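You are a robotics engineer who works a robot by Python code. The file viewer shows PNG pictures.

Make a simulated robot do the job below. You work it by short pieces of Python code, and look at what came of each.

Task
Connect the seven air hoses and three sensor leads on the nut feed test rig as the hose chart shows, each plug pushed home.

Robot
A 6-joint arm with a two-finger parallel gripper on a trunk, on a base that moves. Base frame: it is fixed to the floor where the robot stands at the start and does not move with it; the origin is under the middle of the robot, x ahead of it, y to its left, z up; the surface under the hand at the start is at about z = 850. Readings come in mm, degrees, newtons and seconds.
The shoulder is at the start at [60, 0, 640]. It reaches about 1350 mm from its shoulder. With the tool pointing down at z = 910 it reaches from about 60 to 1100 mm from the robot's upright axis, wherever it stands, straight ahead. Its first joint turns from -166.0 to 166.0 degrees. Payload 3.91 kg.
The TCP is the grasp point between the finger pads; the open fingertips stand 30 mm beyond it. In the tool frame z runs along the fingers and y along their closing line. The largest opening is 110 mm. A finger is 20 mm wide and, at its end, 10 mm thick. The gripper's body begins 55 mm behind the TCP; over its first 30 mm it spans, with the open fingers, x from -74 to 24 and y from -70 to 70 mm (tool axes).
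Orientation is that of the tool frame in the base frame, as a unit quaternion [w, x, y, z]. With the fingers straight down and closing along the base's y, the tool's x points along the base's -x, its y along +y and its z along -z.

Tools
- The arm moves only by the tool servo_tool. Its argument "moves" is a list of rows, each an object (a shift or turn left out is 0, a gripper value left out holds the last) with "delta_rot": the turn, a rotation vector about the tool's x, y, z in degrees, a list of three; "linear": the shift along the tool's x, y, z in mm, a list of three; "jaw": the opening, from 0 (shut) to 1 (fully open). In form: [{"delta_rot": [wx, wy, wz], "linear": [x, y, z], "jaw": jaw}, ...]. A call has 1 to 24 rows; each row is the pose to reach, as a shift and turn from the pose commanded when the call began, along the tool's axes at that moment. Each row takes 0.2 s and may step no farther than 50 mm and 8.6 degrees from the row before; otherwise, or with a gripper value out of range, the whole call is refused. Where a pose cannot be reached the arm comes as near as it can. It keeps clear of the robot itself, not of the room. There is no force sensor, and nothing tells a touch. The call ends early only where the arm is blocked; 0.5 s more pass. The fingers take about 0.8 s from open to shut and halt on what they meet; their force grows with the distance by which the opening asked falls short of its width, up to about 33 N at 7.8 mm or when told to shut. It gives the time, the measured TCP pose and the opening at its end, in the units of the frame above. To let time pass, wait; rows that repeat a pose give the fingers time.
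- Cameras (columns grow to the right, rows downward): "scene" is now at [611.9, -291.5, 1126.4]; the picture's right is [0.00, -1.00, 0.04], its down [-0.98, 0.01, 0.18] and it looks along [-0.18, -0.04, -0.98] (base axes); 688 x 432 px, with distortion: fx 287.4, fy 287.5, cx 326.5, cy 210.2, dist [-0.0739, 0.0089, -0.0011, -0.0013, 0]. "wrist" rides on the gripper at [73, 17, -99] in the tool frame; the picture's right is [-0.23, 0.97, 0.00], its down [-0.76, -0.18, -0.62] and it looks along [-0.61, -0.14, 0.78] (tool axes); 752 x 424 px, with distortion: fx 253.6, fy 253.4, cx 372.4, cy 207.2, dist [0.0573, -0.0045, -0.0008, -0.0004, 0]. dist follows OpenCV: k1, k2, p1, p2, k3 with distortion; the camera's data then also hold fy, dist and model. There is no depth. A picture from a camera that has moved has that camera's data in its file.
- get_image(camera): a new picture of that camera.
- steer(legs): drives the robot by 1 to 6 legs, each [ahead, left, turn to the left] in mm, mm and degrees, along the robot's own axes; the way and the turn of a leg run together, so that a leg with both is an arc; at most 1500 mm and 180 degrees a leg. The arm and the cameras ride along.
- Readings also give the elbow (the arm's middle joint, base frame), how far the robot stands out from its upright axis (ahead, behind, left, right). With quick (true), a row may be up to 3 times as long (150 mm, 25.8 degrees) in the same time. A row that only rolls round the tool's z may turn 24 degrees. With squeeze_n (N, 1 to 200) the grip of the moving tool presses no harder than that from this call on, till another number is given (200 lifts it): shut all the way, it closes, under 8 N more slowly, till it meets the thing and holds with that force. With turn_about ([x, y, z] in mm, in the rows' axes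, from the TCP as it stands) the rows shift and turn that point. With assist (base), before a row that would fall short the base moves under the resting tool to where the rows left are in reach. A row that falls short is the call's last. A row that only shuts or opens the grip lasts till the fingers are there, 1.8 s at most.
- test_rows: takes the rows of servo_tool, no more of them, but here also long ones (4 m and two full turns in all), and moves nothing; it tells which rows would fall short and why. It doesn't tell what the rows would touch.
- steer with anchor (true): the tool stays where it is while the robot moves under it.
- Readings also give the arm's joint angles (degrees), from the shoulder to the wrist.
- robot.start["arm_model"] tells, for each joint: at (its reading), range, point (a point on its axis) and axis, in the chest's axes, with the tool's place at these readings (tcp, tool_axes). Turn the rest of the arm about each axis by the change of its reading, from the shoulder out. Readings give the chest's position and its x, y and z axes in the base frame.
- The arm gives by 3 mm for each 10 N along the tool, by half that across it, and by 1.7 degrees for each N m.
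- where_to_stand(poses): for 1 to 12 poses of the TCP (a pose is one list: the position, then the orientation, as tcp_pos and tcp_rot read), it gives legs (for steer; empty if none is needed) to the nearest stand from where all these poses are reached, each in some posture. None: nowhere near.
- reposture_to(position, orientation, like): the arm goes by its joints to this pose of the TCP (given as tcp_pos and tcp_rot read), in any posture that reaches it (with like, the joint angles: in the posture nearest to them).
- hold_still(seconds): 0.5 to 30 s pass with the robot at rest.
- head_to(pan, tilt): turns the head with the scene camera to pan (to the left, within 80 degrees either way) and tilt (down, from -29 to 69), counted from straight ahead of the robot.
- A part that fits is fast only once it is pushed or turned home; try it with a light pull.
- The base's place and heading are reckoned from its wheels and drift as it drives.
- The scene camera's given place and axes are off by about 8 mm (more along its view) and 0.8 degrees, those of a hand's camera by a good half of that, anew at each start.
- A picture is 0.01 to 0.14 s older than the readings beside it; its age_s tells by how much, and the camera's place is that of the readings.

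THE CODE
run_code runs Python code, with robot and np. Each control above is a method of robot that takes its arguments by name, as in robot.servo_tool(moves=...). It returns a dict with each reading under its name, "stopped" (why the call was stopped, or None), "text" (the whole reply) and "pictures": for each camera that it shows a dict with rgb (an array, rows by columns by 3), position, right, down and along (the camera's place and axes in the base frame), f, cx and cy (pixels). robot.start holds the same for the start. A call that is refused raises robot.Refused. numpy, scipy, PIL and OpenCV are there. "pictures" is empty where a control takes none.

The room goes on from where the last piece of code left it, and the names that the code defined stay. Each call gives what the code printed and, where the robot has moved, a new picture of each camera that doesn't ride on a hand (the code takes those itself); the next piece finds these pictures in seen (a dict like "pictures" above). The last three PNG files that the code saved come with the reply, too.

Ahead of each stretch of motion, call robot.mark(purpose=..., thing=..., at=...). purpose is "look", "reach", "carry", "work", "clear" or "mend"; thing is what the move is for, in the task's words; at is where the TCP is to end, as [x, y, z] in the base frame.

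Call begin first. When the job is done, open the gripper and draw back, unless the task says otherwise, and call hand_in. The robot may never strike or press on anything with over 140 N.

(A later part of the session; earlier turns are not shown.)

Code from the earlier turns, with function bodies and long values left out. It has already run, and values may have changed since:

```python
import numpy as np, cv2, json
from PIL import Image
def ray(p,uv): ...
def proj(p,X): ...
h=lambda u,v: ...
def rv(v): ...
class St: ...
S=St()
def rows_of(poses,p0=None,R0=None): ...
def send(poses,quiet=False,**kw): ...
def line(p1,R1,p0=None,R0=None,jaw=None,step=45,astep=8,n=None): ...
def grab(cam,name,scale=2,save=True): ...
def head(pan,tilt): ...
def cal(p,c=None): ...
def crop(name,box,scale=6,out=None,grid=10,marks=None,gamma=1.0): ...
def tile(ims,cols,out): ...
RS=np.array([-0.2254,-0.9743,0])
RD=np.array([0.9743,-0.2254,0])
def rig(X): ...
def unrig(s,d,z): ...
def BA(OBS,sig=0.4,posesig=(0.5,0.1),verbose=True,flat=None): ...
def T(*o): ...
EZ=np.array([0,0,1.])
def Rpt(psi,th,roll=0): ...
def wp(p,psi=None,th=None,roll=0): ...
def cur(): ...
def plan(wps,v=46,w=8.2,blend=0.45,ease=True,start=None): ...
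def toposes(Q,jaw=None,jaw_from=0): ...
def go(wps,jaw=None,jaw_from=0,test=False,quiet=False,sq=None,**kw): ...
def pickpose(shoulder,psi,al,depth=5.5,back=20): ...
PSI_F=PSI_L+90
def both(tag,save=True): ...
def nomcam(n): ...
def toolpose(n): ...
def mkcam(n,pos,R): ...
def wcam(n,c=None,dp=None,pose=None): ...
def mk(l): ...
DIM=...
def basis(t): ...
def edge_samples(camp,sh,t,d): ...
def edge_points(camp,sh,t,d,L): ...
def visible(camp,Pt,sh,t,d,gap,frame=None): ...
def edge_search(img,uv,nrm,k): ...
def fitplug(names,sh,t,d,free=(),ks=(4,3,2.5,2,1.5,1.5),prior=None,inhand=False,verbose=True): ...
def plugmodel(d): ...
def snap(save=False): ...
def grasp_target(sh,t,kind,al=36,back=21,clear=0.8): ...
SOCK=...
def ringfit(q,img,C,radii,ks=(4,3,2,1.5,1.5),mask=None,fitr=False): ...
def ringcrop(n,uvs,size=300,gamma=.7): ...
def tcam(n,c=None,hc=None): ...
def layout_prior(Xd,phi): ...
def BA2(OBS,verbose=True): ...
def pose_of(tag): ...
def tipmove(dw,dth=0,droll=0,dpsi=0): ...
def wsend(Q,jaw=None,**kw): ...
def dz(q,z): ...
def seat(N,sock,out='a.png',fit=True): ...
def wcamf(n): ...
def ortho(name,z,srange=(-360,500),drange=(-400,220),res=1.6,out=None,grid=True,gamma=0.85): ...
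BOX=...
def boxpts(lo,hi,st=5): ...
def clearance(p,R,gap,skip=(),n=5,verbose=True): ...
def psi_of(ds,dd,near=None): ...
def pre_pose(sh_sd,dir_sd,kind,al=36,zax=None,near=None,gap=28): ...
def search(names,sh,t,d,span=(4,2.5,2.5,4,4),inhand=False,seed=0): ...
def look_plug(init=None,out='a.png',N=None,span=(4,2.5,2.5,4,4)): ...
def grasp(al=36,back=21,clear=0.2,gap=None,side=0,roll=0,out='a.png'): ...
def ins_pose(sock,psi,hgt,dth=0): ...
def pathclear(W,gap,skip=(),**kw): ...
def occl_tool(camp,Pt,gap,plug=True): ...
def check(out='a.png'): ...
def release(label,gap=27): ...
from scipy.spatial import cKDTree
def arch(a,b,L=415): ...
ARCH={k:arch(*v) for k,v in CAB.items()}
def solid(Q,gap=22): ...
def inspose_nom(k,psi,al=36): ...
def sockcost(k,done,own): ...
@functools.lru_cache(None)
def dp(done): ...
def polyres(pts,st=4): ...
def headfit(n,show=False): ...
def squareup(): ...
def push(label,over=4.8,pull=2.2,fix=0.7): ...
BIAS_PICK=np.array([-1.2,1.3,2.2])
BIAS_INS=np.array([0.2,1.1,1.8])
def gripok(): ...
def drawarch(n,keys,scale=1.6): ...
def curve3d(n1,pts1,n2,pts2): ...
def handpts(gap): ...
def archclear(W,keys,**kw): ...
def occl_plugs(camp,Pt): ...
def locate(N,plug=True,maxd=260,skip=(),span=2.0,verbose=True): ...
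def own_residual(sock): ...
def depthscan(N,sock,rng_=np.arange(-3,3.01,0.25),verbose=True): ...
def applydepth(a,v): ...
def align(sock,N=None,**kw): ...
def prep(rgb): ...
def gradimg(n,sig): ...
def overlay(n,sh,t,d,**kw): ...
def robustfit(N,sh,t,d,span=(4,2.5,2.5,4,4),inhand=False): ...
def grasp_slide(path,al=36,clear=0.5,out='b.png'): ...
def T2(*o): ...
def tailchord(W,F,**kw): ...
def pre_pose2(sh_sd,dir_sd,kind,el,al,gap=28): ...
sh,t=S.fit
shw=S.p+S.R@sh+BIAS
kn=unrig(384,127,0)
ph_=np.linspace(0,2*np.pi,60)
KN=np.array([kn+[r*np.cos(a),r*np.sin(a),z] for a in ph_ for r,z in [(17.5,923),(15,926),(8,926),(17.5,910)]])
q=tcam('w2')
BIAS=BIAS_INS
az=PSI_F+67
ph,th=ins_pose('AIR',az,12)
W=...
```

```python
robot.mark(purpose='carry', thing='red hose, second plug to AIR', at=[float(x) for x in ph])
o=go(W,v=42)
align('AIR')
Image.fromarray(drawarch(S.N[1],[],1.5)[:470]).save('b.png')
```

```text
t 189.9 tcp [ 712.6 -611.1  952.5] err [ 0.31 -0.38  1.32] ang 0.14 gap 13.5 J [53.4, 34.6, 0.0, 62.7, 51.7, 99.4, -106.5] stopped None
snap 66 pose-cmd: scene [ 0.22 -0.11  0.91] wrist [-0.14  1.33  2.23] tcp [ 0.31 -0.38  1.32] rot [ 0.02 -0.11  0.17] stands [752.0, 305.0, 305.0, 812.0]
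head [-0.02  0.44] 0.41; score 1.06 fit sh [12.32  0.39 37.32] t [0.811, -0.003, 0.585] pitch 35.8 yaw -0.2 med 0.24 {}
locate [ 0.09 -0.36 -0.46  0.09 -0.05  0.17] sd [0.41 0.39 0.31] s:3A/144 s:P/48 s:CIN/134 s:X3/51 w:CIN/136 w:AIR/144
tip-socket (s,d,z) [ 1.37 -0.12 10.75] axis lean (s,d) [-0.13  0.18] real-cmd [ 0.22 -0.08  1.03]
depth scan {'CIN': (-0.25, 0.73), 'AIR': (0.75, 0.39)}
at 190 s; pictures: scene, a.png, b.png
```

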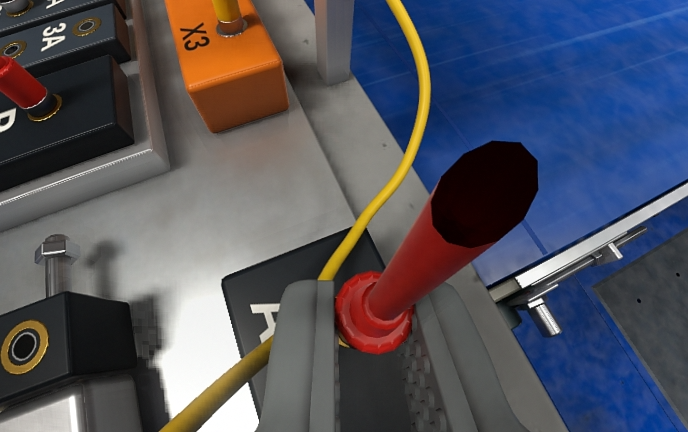

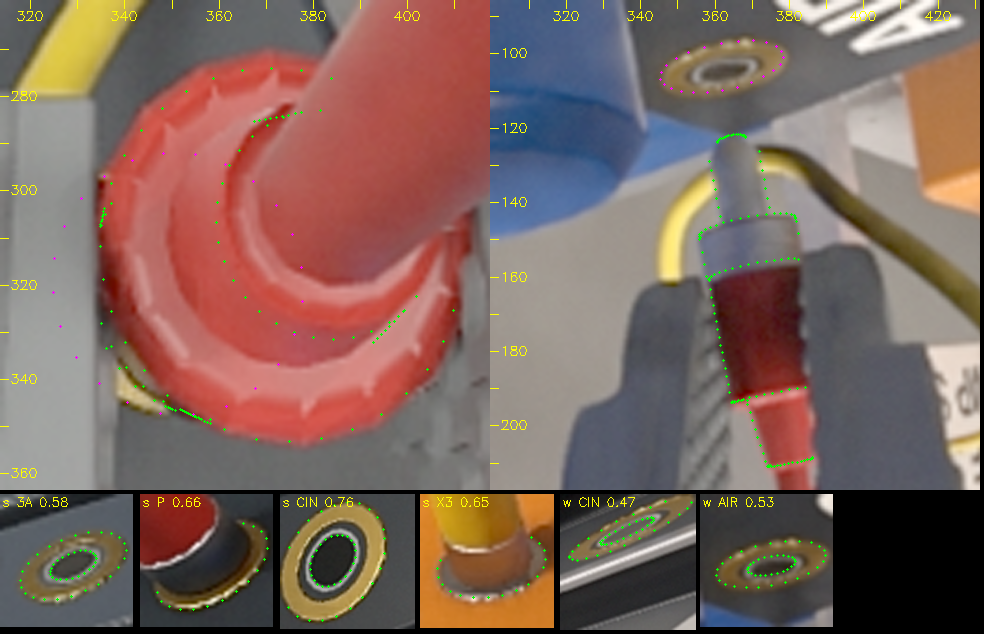

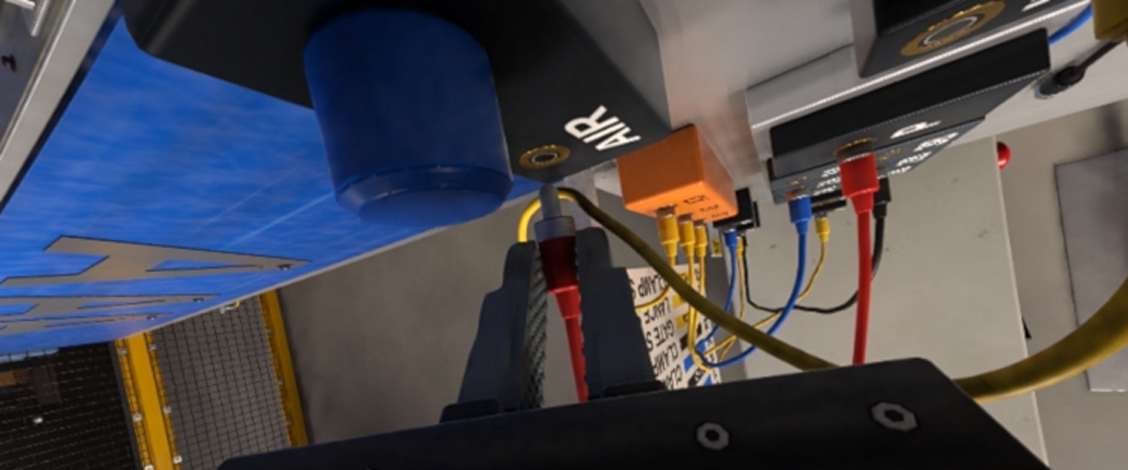

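```python
N=S.N
def curve3d_px(n1,pts1,n2,pts2):
    q1,q2=wcamf(n1),wcamf(n2); C2=polyres(pts2,0.5); out=[]
    for p_ in pts1:
        o_,v_=ray(q1,p_); Q=o_+np.outer(np.arange(30,300,0.5),v_); Q=Q[(Q-q2['position'])@q2['along']>20]; d_,_=cKDTree(C2).query(proj(q2,Q)); i=d_.argmin(); out.append((*(rig(Q[i])-rig(SOCK['AIR'])),d_[i],solid(((Q[i]-pose_of(n1[1:])[0])@pose_of(n1[1:])[1])[None],14)[0]))
    return np.array(out)
wp_=np.array([(1100,320),(1020,378),(950,392),(880,380),(820,357),(740,325),(680,280),(620,235),(590,205),(570,193),(545,195),(528,212),(524,240)])/1.5
print(curve3d_px(N[0],[(175,425),(215,392),(265,350),(325,275),(345,245),(375,205),(405,168),(421,125),(424,70)],N[1],wp_))
tile([crop(N[1],(320,95,440,185),7,gamma=.7),crop(N[0],(230,200,430,400),3,gamma=.7)],2,'a.png')
```

```text
[[  5.92 -38.6   49.78   0.33   9.9 ]
 [  3.55 -33.15  43.93   0.44   7.78]
 [ -0.41 -23.79  35.03   0.08   5.69]
 [-14.92  -3.64  14.39   0.34  23.55]
 [-23.16   7.21   8.28   0.26  36.65]
 [-34.44  25.07   4.58   0.24  52.87]
 [-40.91  39.56  13.     0.19  57.46]
 [-54.63  53.58  16.26   2.26  72.4 ]
 [-87.27  76.76  10.19   3.16 111.94]]
at 190 s; pictures: a.png
```

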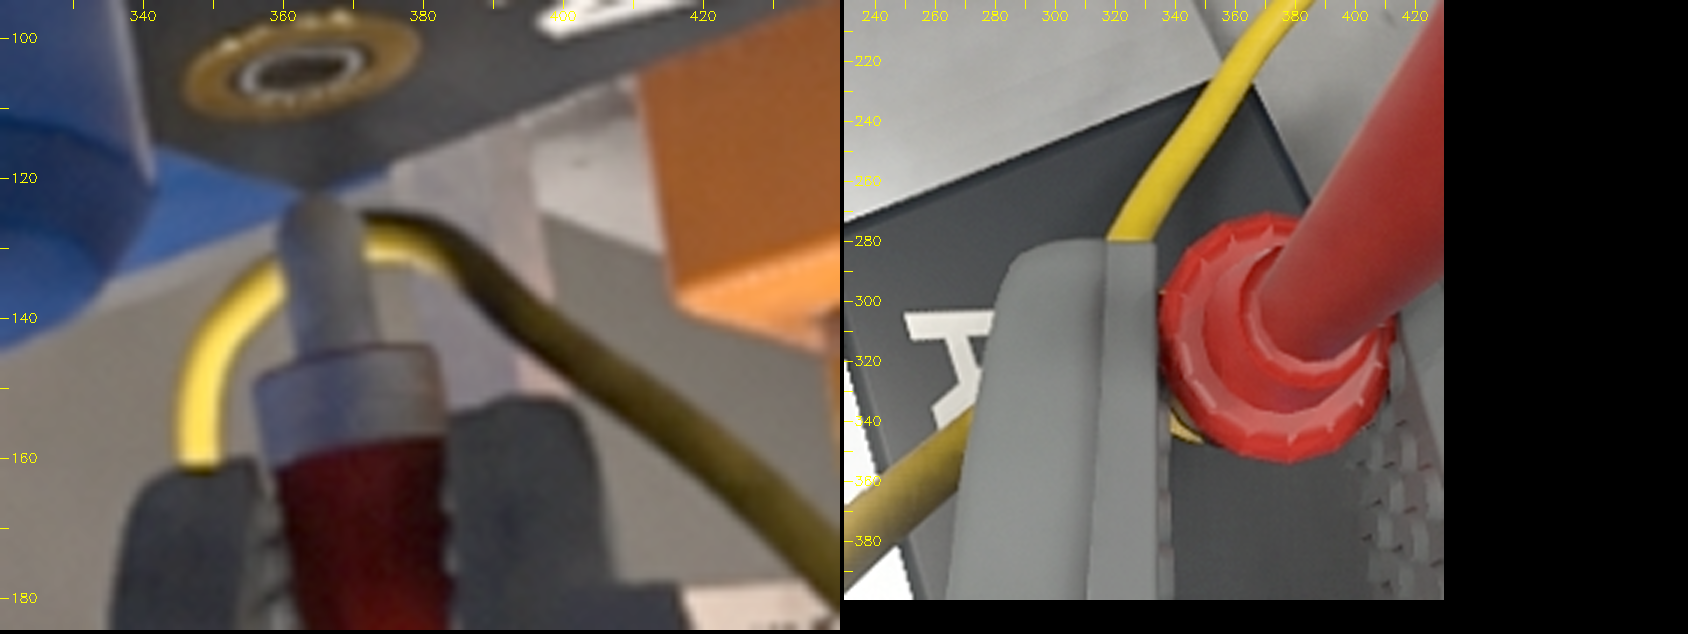

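```python
applydepth(0.3,S.v); print(own_residual('AIR'))
print(push(('red','AIR')))
Image.fromarray(drawarch(S.N[1],[],1.5)[:470]).save('b.png')
```

```text
offset now [ 1.12  0.01 10.65]
[-0.03 -0.01  0.11]
entry: z lag 1.6; push: z lag 5.0 of 4.8; pull: z lag -1.8 of -2.2
snap 67 pose-cmd: scene [ 0.23  0.63 -2.04] wrist [ 0.32  1.98 -1.06] tcp [-0.59  1.51 -0.69] rot [-0.14  0.17  0.01] stands [752.0, 305.0, 305.0, 809.0]
head [-0.02  0.44] 0.38; fit sh [12.25  0.26 37.54] t [0.806, -0.008, 0.591] pitch 36.2 yaw -0.5 med 0.21 {}
locate [-0.08 -0.61 -0.95 -0.12 -0.03  0.06] sd [0.31 1.01 0.51] s:P/26 w:CIN/144 w:CSW/18
shoulder-face [-0.47 -0.65 -1.1 ] slip in hand 0.1
True
at 193 s; pictures: scene, a.png, b.png
```

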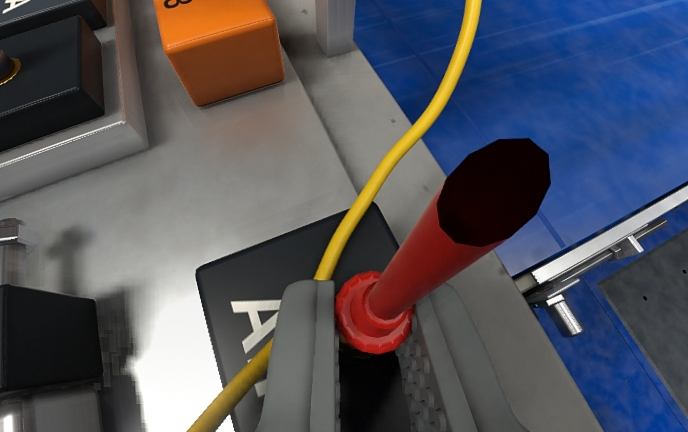

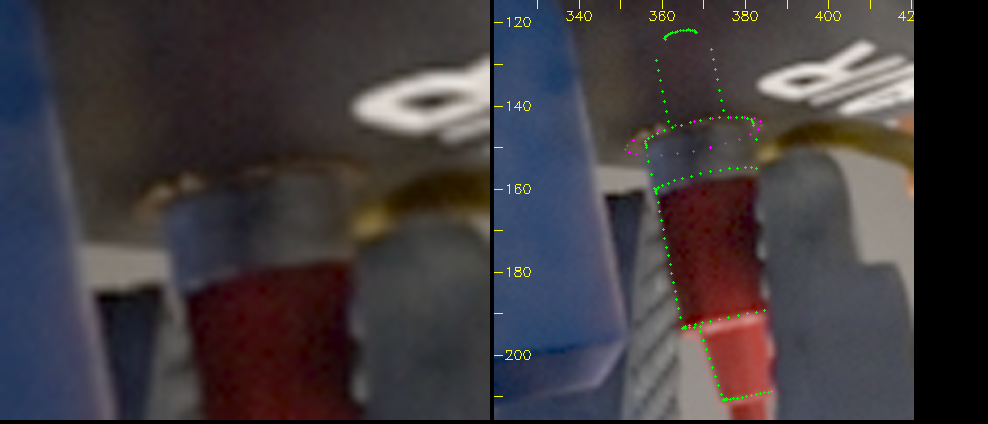

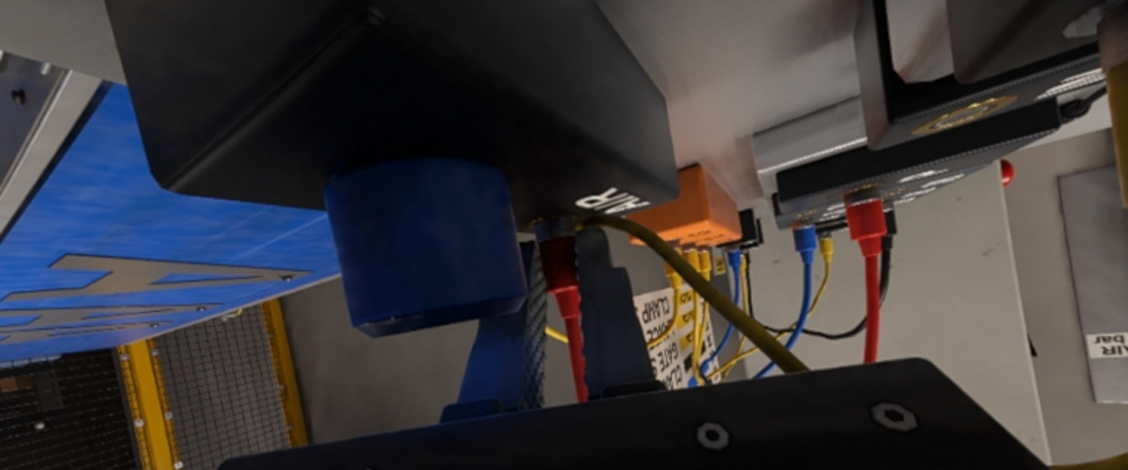

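```python
release(('red','AIR'),gap=22)
robot.mark(purpose='reach', thing='blue hose 1A-LANCE OUT, first plug', at=[float(x) for x in unrig(398,-322,881)])
o=go([wp(S.p-60*S.R[:,2]+[0,0,25]),wp(unrig(455,50,1100),228,-45),wp(unrig(410,-170,1110),215,-30)],jaw=0.24,jaw_from=5)
N=snap(); headfit(N[0])
Image.fromarray(drawarch(N[1],[],1.6)[:520]).save('a.png')
ortho(N[0],857.5,(240,500),(-380,-60),2.5,out='b.png');
```

```text
t 196.6 tcp [ 408.9 -612.9 1109.4] err [ 0.34  0.75 -0.6 ] ang 0.23 gap 26.0 J [68.7, 12.5, 0.0, 73.6, 29.7, 100.0, -99.8] stopped None
snap 68 pose-cmd: scene [-1.37  0.98  0.26] wrist [-1.08  2.77  2.65] tcp [ 0.34  0.75 -0.6 ] rot [ 0.25 -0.12 -0.23] stands [470.0, 305.0, 305.0, 731.0]
head [-0.12  0.32] 0.62;
at 197 s; pictures: scene, a.png, b.png
```

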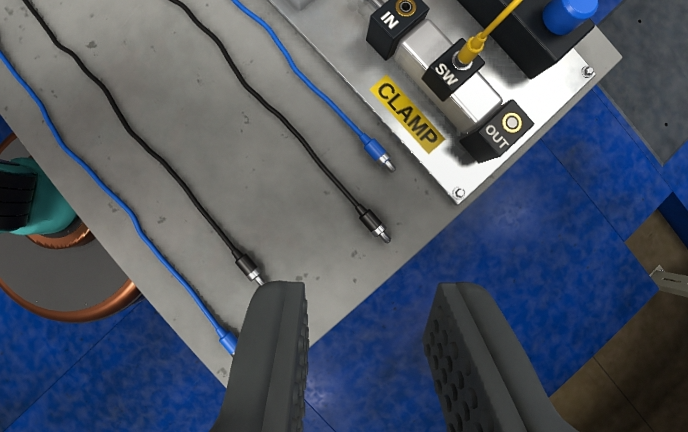

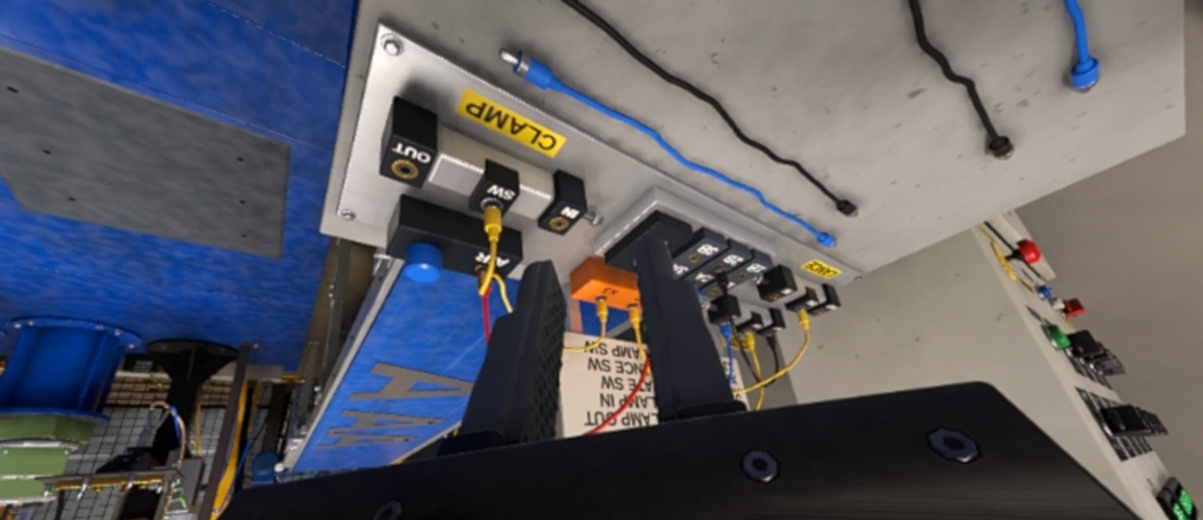

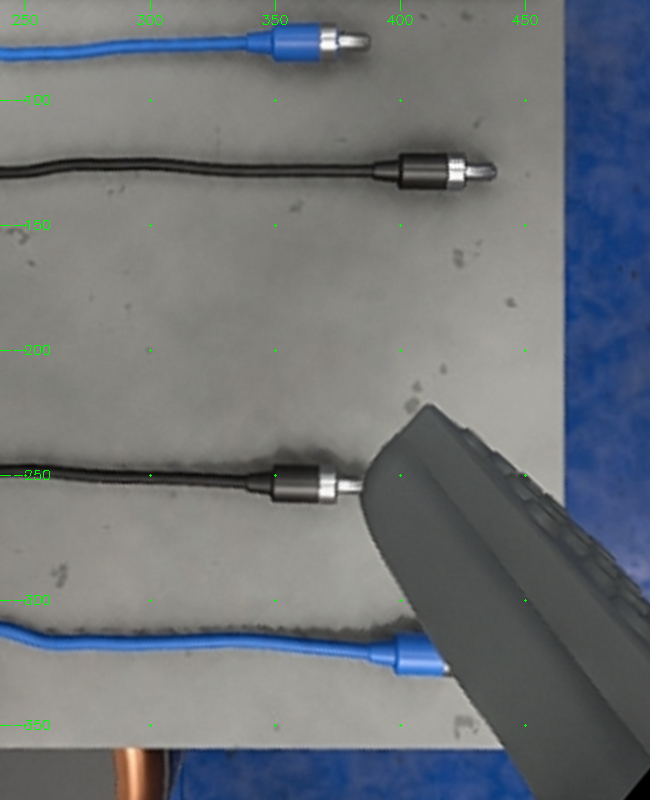

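```python
BIAS=BIAS_PICK
p,pre,psi=pre_pose((424,-322),(1,-0.05),'a',gap=26)
W=[wp(pre+[0,0,65]-15*RS+15*RD,psi-6,24),wp(pre,psi,36)]
t_=go(W,test=True)
o=go(W)
N=look_plug()
```

```text
psi 254.1 finger/table 1  head/table 13  body/table 62  wrist/table 76  cam/table 153
11 rows; every row is in reach
t 199.2 tcp [ 271.6 -550.4  909.5] err [1.19 2.11 2.65] ang 0.16 gap 26.0 J [60.8, -7.4, 0.0, 118.8, -34.5, 46.9, -116.0] stopped None
snap 69 pose-cmd: scene [0.15 1.44 2.99] wrist [0.67 2.5  2.77] tcp [1.19 2.11 2.65] rot [ 0.22 -0.04  0.21] stands [378.0, 305.0, 305.0, 581.0]
head [-0.16  0.6 ] 0.49; score 1.00 fit sh [ 6.48  2.06 67.84] t [0.815, -0.015, 0.579] pitch 35.4 yaw -0.9 med 0.23 {}
world sh [ 424.27 -322.35  858.4 ] elev 0.4 psi 255.2
at 199 s; pictures: scene, a.png
```

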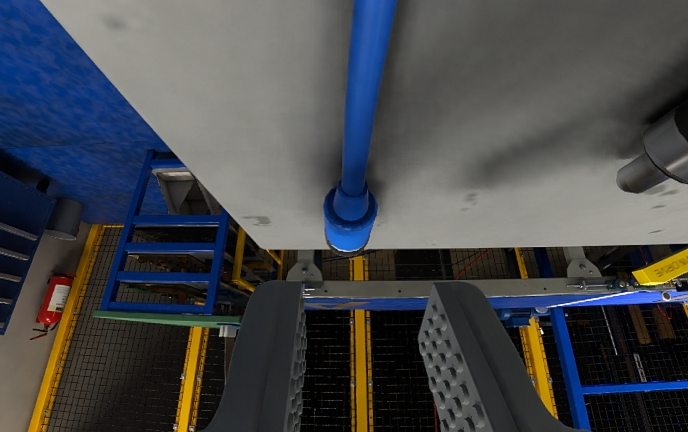

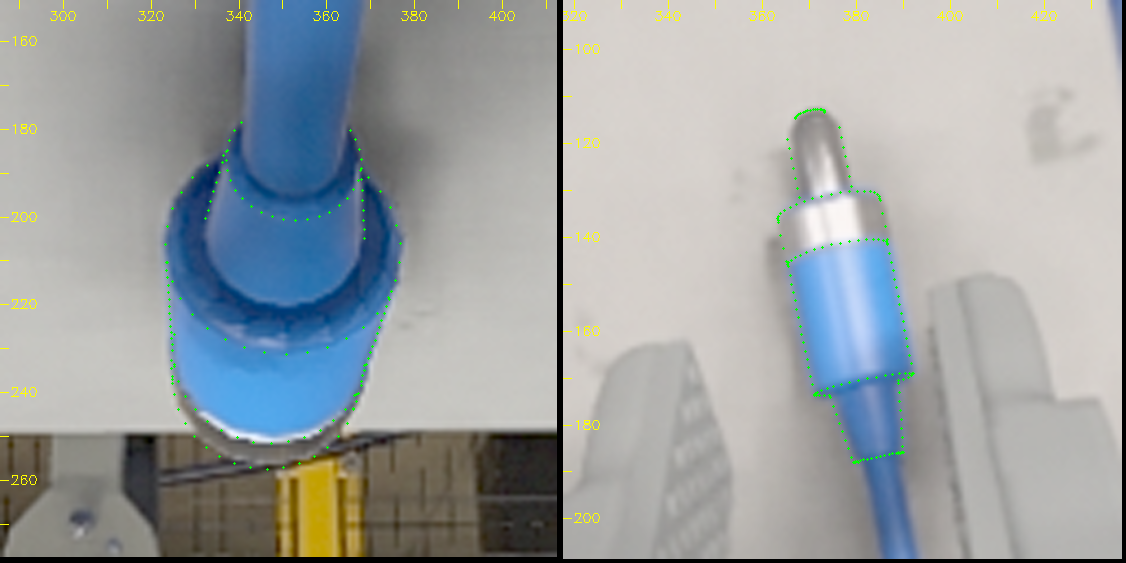

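```python
import inspect
print(S.p, rig(S.p), S.psi, getattr(S,'pan',None))
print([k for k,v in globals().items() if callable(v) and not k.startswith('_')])
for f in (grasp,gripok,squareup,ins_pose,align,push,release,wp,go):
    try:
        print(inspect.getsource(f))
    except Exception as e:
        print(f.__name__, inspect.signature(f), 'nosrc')
N=snap(save=True)
```

```text
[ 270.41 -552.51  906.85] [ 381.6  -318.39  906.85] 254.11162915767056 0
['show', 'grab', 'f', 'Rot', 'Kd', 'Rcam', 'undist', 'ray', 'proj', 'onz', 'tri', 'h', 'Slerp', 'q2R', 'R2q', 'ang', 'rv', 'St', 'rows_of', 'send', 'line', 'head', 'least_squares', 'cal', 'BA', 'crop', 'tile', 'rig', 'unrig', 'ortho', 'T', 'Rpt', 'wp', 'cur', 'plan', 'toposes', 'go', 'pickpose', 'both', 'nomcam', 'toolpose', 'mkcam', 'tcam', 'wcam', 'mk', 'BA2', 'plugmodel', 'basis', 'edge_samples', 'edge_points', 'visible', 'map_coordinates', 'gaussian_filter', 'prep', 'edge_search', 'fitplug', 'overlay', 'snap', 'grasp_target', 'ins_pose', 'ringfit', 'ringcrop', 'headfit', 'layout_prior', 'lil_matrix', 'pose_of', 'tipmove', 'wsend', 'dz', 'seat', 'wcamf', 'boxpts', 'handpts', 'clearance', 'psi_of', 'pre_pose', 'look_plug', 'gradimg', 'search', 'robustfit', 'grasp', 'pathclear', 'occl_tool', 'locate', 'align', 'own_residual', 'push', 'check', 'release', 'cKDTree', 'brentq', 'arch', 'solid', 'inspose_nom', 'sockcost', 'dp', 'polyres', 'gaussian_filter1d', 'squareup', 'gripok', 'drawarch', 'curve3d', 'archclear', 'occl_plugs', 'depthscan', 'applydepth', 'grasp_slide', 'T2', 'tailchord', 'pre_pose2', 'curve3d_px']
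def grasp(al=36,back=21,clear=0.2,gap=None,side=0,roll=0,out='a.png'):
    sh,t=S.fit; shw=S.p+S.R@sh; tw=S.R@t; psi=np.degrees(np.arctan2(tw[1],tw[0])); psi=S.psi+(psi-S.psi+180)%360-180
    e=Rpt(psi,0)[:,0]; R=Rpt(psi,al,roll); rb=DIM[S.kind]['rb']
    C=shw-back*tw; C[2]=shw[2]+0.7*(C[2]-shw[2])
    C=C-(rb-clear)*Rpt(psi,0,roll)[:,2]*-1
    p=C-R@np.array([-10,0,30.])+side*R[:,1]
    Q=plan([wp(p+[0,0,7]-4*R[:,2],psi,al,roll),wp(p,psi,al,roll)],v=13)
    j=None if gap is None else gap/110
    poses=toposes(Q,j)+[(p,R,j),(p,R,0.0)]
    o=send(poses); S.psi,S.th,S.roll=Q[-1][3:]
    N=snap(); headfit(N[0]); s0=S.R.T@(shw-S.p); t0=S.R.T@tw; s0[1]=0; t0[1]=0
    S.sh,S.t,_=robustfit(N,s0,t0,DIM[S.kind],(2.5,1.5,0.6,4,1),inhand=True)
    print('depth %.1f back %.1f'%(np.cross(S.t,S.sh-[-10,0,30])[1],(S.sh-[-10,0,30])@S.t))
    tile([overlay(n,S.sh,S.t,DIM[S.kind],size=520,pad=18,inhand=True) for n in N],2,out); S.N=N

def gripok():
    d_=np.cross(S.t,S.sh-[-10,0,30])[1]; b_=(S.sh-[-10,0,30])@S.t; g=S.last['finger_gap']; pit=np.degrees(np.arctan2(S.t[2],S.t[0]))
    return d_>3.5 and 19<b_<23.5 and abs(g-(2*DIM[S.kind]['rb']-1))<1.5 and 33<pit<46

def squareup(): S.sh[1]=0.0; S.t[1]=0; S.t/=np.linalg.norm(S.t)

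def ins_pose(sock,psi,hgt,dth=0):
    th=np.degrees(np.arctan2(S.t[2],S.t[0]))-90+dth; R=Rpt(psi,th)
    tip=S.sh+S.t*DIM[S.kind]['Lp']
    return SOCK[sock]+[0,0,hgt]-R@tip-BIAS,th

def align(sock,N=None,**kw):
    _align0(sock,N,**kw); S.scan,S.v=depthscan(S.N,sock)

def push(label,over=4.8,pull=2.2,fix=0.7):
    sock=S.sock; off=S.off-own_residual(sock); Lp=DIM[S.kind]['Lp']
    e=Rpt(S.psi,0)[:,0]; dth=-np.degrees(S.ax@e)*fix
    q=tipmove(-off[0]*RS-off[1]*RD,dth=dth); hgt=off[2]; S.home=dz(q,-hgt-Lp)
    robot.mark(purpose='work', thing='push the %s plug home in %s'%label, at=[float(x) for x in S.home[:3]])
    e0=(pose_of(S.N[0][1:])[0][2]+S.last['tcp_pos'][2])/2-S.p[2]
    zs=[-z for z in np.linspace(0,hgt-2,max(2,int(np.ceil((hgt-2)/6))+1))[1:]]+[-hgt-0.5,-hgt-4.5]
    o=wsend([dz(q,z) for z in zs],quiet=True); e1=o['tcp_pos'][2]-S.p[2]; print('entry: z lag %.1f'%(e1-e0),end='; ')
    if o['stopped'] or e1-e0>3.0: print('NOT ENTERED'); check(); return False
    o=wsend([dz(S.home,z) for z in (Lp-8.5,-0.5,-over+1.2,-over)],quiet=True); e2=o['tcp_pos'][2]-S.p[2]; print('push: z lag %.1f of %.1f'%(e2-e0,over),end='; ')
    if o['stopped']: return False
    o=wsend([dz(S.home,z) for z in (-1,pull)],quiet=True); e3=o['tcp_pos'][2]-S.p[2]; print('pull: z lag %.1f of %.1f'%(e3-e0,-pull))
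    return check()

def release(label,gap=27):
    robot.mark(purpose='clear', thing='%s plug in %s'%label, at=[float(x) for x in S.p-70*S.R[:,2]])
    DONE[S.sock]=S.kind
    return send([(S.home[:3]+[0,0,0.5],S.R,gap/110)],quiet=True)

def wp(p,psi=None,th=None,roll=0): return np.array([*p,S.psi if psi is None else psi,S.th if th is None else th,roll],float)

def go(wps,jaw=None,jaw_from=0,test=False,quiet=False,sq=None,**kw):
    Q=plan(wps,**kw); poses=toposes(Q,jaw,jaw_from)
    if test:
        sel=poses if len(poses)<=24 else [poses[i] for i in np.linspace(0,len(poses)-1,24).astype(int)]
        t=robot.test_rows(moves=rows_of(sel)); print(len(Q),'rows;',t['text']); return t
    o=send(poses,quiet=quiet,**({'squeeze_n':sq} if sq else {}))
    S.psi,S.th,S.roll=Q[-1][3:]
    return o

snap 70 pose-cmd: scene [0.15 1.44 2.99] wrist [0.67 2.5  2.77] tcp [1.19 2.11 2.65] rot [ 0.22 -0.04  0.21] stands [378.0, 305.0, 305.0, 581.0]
at 199 s; pictures: s70.png, w70.png
```

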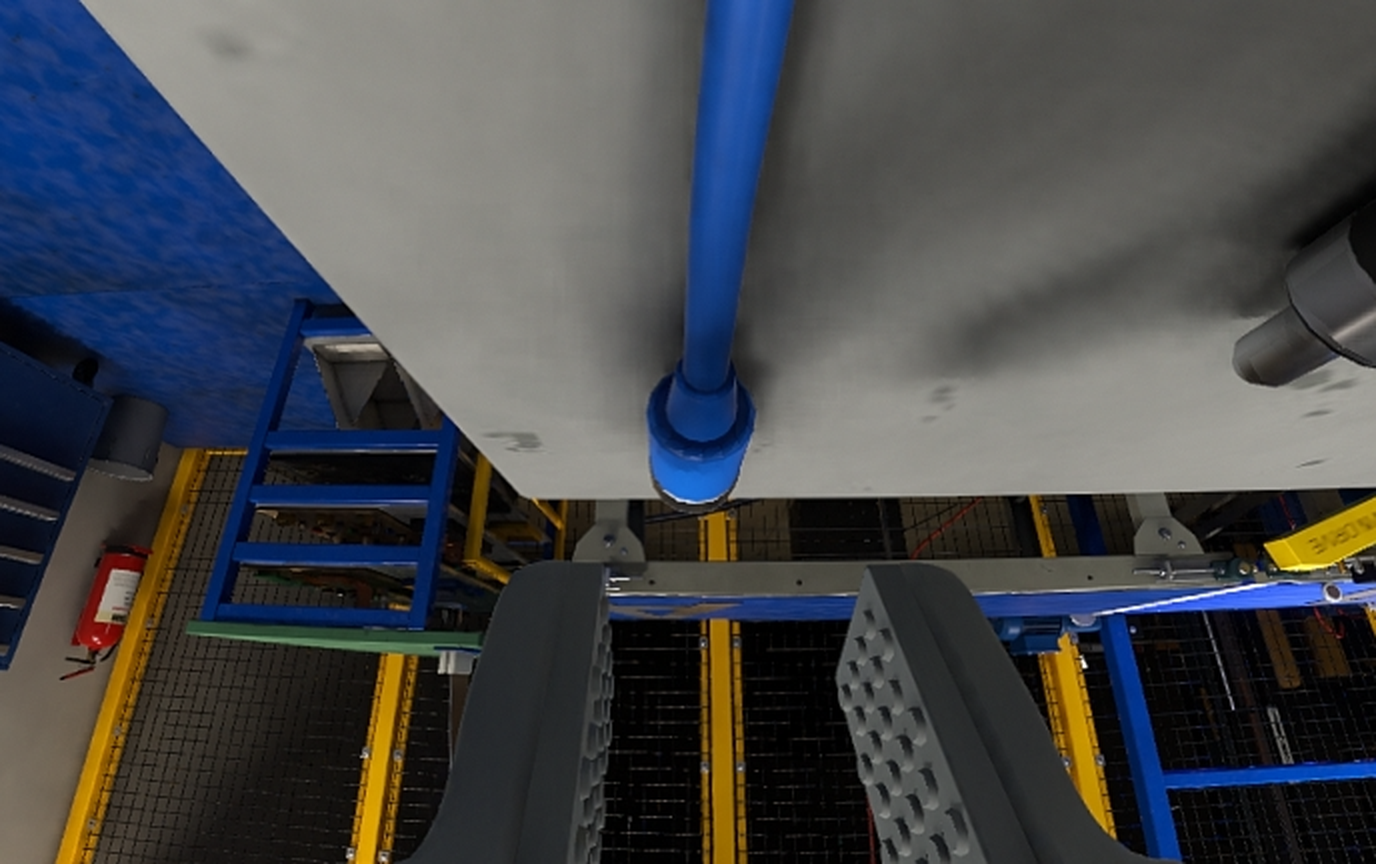

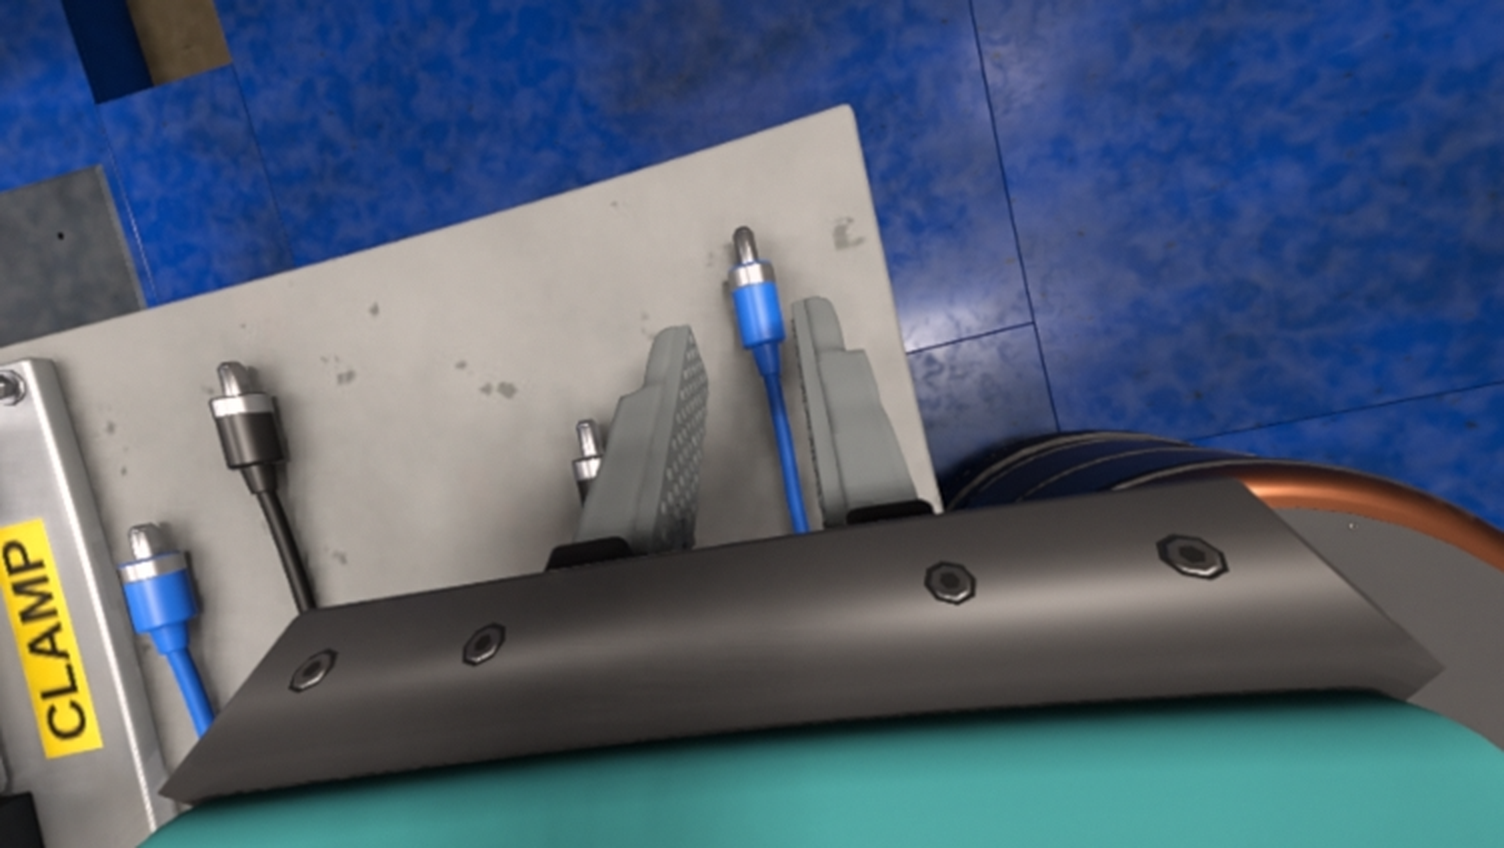

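```python
print(S.kind, BIAS, BIAS_PICK, BIAS_INS)
grasp(out='b.png',clear=0.3); print(gripok(), S.last['finger_gap'])
```

```text
a [-1.2  1.3  2.2] [-1.2  1.3  2.2] [0.2 1.1 1.8]
t 200.8 tcp [ 263.8 -563.7  881.7] err [-0.19  2.14  2.79] ang 0.41 gap 13.5 J [62.4, -5.6, 0.0, 120.1, -35.5, 43.4, -115.7] stopped None
snap 71 pose-cmd: scene [-0.49  0.61  3.03] wrist [-0.43  2.76  2.46] tcp [-0.19  2.14  2.79] rot [ 0.3   0.12 -0.12] stands [370.0, 305.0, 305.0, 593.0]
head [-0.2   0.62] 0.52; score 0.97 fit sh [10.3   0.03 37.06] t [0.818, -0.005, 0.576] pitch 35.2 yaw -0.3 med 0.27 {}
depth 5.9 back 20.7
True 13.5
at 201 s; pictures: scene, b.png
```

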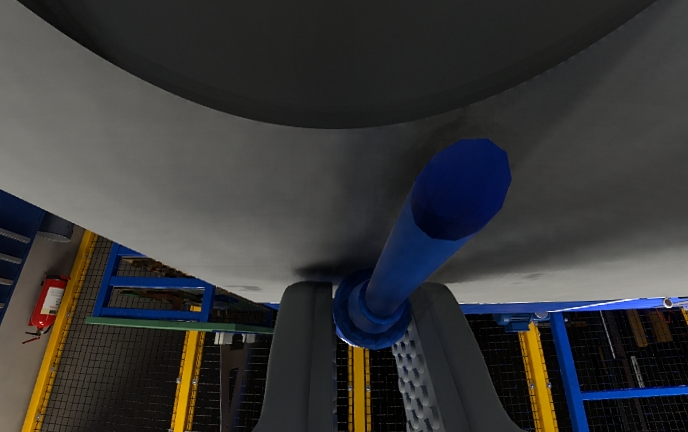

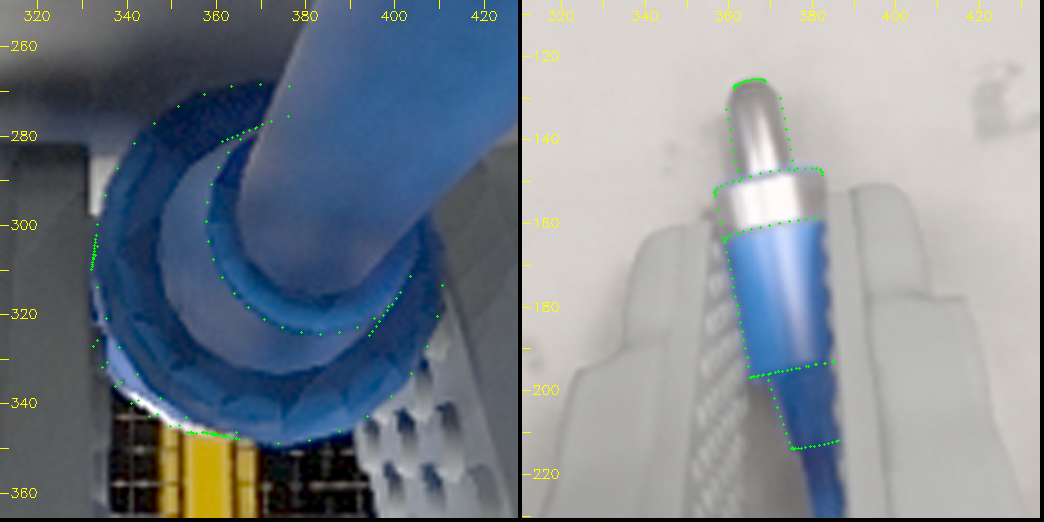

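```python
squareup(); BIAS=BIAS_INS
print({k:np.round(rig(v),0).tolist() for k,v in SOCK.items()})
print(BOX)
for az in (PSI_F-15,PSI_F-5,PSI_F+5,PSI_F+15):
    ph,th=ins_pose('1A',az,12); print(az,th,rig(ph),end=' '); clearance(dz(ph,-24),Rpt(az,th),28)
    print({k:int(solid((ARCH[k]-dz(ph,-24)-BIAS)@Rpt(az,th),14).min()) for k in ('x1','x2','2a','2b','p')})
for k in ('x1','x2','2a','2b','p','1a','1b','3a','3b'): print(k,np.round(rig(ARCH[k][[0,15,30,45,60,75,89]]),0).tolist())
```

```text
{'1A': [-1.0, 50.0, 897.0], '2A': [49.0, 50.0, 897.0], '3A': [99.0, 50.0, 897.0], '1B': [-1.0, 2.0, 897.0], '2B': [49.0, 2.0, 897.0], '3B': [99.0, 2.0, 897.0], 'P': [163.0, 27.0, 897.0], 'LIN': [-116.0, 21.0, 897.0], 'LSW': [-188.0, 21.0, 903.0], 'LOUT': [-260.0, 21.0, 897.0], 'CIN': [283.0, 21.0, 897.0], 'CSW': [355.0, 21.0, 903.0], 'COUT': [425.0, 21.0, 898.0], 'X1': [24.0, 135.0, 898.0], 'X2': [84.0, 135.0, 898.0], 'X3': [144.0, 135.0, 898.0], 'GIN': [-116.0, 120.0, 897.0], 'GSW': [-188.0, 120.0, 903.0], 'GOUT': [-259.0, 120.0, 897.0], 'AIR': [316.0, 134.0, 897.0]}
{'valves': (-22, 120, -37, 67, 897), 'Pblk': (134, 193, -33, 63, 897), 'mbase': (-32, 206, -42, 78, 866), 'X': (-17, 182, 100, 154, 898), 'LANCE': (-276, -100, -10, 39, 897), 'LSW': (-204, -172, -10, 39, 903), 'Lrod': (-100, -62, 3, 25, 886), 'GATE': (-276, -100, 91, 140, 897), 'GSW': (-204, -172, 91, 140, 903), 'Grod': (-100, -62, 104, 126, 886), 'sign': (-235, -135, 146, 152, 932), 'CLAMP': (267, 441, -10, 39, 897), 'CSW': (338, 371, -10, 39, 903), 'Crod': (232, 267, 3, 25, 886), 'AIR': (285, 416, 95, 152, 897), 'knob': (367, 401, 110, 144, 927), 'plate': (-291, 456, -57, 160, 857), 'table': (-298, 462, -366, 200, 850), 'chart': (-229, 195, 183, 200, 1260), 'wall': (-700, -352, -260, 165, 2000)}
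151.97403438378234 -54.83932065611605 [ -6.6   26.41 949.63] finger/valves 5  finger/plug 2A 18  finger/plug 2A+ 20  finger/plug 2B 22  finger/plug 2B+ 25
{'x1': 85, 'x2': 37, '2a': 21, '2b': -8, 'p': 129}
161.97403438378234 -54.83932065611605 [ -2.42  25.67 949.63] finger/valves 5  finger/plug 2B 16  finger/plug 2B+ 18  finger/plug 2A 18  finger/plug 2A+ 19
{'x1': 83, 'x2': 44, '2a': 14, '2b': -5, 'p': 122}
171.97403438378234 -54.83932065611605 [  1.83  25.67 949.63] finger/valves 5  finger/plug 2B 9  finger/plug 2B+ 10  finger/plug 2A 14  finger/plug 2A+ 15
{'x1': 81, 'x2': 52, '2a': 6, '2b': -3, 'p': 110}
181.97403438378234 -54.83932065611605 [  6.01  26.41 949.63] finger/plug 2B+ 1  finger/valves 5  finger/plug 2B 6  finger/plug 2A 10  finger/plug 2A+ 12
{'x1': 78, 'x2': 59, '2a': 0, '2b': -2, 'p': 99}
x1 [[24.0, 135.0, 940.0], [13.0, 134.0, 1008.0], [-23.0, 132.0, 1067.0], [-87.0, 128.0, 1091.0], [-148.0, 124.0, 1063.0], [-180.0, 122.0, 1004.0], [-188.0, 122.0, 940.0]]
x2 [[84.0, 135.0, 940.0], [60.0, 125.0, 1003.0], [7.0, 103.0, 1040.0], [-56.0, 76.0, 1051.0], [-119.0, 50.0, 1040.0], [-169.0, 29.0, 1000.0], [-188.0, 21.0, 940.0]]
2a [[49.0, 50.0, 939.0], [44.0, 52.0, 1008.0], [18.0, 63.0, 1070.0], [-38.0, 88.0, 1096.0], [-91.0, 111.0, 1063.0], [-113.0, 120.0, 999.0], [-116.0, 122.0, 934.0]]
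2b [[49.0, 2.0, 939.0], [17.0, 14.0, 996.0], [-45.0, 38.0, 1014.0], [-109.0, 63.0, 1015.0], [-174.0, 89.0, 1013.0], [-234.0, 112.0, 990.0], [-259.0, 122.0, 934.0]]
p [[163.0, 27.0, 939.0], [168.0, 31.0, 1008.0], [192.0, 48.0, 1069.0], [243.0, 83.0, 1095.0], [291.0, 117.0, 1062.0], [312.0, 132.0, 999.0], [316.0, 134.0, 934.0]]
1a [[-1.0, 50.0, 939.0], [-20.0, 48.0, 1005.0], [-69.0, 42.0, 1052.0], [-135.0, 35.0, 1068.0], [-200.0, 28.0, 1047.0], [-245.0, 23.0, 996.0], [-260.0, 21.0, 934.0]]
1b [[-1.0, 2.0, 939.0], [3.0, 1.0, 1008.0], [-7.0, 3.0, 1075.0], [-63.0, 12.0, 1108.0], [-114.0, 21.0, 1067.0], [-120.0, 22.0, 999.0], [-116.0, 21.0, 934.0]]
3a [[99.0, 50.0, 939.0], [132.0, 47.0, 996.0], [197.0, 41.0, 1017.0], [266.0, 35.0, 1018.0], [335.0, 29.0, 1016.0], [399.0, 24.0, 991.0], [425.0, 21.0, 935.0]]
3b [[99.0, 2.0, 939.0], [105.0, 2.0, 1008.0], [134.0, 5.0, 1069.0], [196.0, 12.0, 1095.0], [254.0, 18.0, 1062.0], [279.0, 21.0, 999.0], [283.0, 21.0, 934.0]]
at 201 s; pictures: none, as the robot has not moved
```

```python
az=PSI_F-7; ph,th=ins_pose('1A',az,12)
W=[wp(S.p+[0,0,75]+10*RD,S.psi,30),wp(unrig(250,-170,1010),215,-14),wp(unrig(20,-80,990),az+4,th+4),wp(ph+[0,0,16]-45*RD,az,th),wp(ph,az,th)]
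pathclear(W,14); archclear(W,['2b','2a','p','x2']); print(tailchord(W,unrig(-36,-313,858)))
go(W,test=True)
Q=plan(W); print(np.round([rig(q[:3]+Rpt(*q[3:])@(S.sh+S.t*DIM['a']['Lp'])) for q in Q[-8:]],0))
```

```text
0:finger/table 27 | 1:finger/table 65 | 2:finger/table 81 | 3:finger/table 91 | 4:finger/table 99 | 5:finger/table 107 | 6:finger/table 114 | 7:finger/table 118 | 8:finger/table 121 | 9:finger/table 123 | 10:finger/table 124 | 11:finger/Pblk 115 | 12:finger/Pblk 107 | 13:finger/valves 97 | 14:finger/valves 88 | 15:finger/plug 2B+ 75 | 16:finger/plug 2B+ 58 | 17:finger/plug 2B+ 33 | 18:finger/plug 2B+ 26 | 19:finger/plug 2A 27
arch: {'2b': [320, 285, 255, 247, 222, 185, 135, 87, 48, 15, 13], '2a': [348, 318, 273, 249, 235, 201, 163, 131, 93, 36, 17], 'p': [289, 254, 201, 166, 142, 118, 108, 119, 141, 133, 127], 'x2': [403, 376, 325, 296, 279, 251, 217, 176, 129, 50, 34]}
[425, 419, 403, 387, 373, 361, 350, 340, 331, 322, 315, 307, 300, 296, 294, 295, 303, 327, 359, 377]
20 rows; every row is in reach
[[ 138. -122.  952.]
 [ 108. -106.  950.]
 [  80.  -91.  949.]
 [  52.  -74.  947.]
 [  25.  -51.  942.]
 [   6.  -13.  930.]
 [  -0.   29.  915.]
 [  -0.   50.  908.]]
at 201 s; pictures: scene
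```

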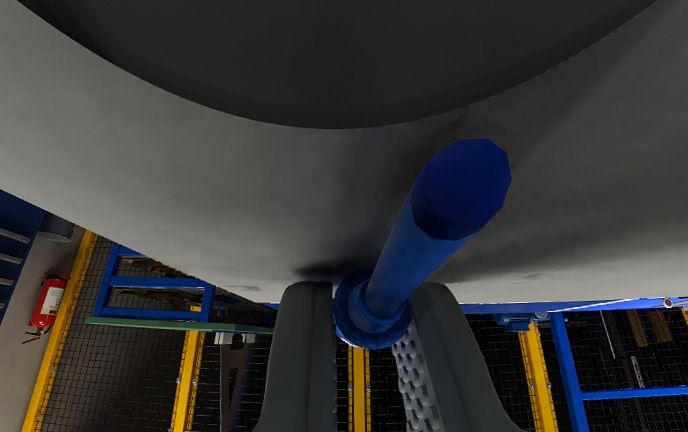

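```python
robot.mark(purpose='carry', thing='blue air hose plug to port 1A', at=[float(x) for x in ph])
go(W); align('1A'); N=snap(save=True)
```

```text
t 206.1 tcp [ 691.1 -252.2  950.7] err [-1.34  2.92  1.07] ang 0.21 gap 13.5 J [22.4, -5.8, 0.0, 117.9, 8.6, 13.1, -10.0] stopped None
snap 72 pose-cmd: scene [-0.89  2.16  1.36] wrist [-1.35  0.69  3.48] tcp [-1.34  2.92  1.07] rot [-0.36 -0.11 -0.01] stands [726.0, 305.0, 305.0, 305.0]
head [0.2  0.06] 0.41; score 0.93 fit sh [10.9   0.42 35.95] t [0.835, 0.008, 0.551] pitch 33.4 yaw 0.5 med 0.07 {}
locate [ 0.94 -0.12 -1.02 -0.07 -0.04 -0.02] sd [0.17 0.18 0.17] s:2A/12 s:3A/48 s:3B/65 s:LIN/28 s:X1/51 s:X2/51 s:X3/52 s:GIN/47 w:1A/144 w:2A/48 w:3A/13 w:1B/144 w:2B/47 w:3B/144 w:P/48 w:X1/23 w:X2/27 w:GIN/48
tip-socket (s,d,z) [-0.73 -2.   11.43] axis lean (s,d) [ 0.06 -1.46] real-cmd [-0.25  1.8   0.95]
depth scan {'2A': (0.25, 0.7), '3A': (0.25, 0.59), '3B': (-0.25, 0.65), 'LIN': (-0.5, 0.62), 'X1': (2.0, 0.69), 'X2': (0.5, 0.66), 'GIN': (-1.25, 0.6)}
snap 73 pose-cmd: scene [-0.89  2.16  1.36] wrist [-1.35  0.69  3.48] tcp [-1.34  2.92  1.07] rot [-0.36 -0.11 -0.01] stands [726.0, 305.0, 305.0, 305.0]
at 206 s; pictures: scene, a.png, s73.png, w73.png
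```

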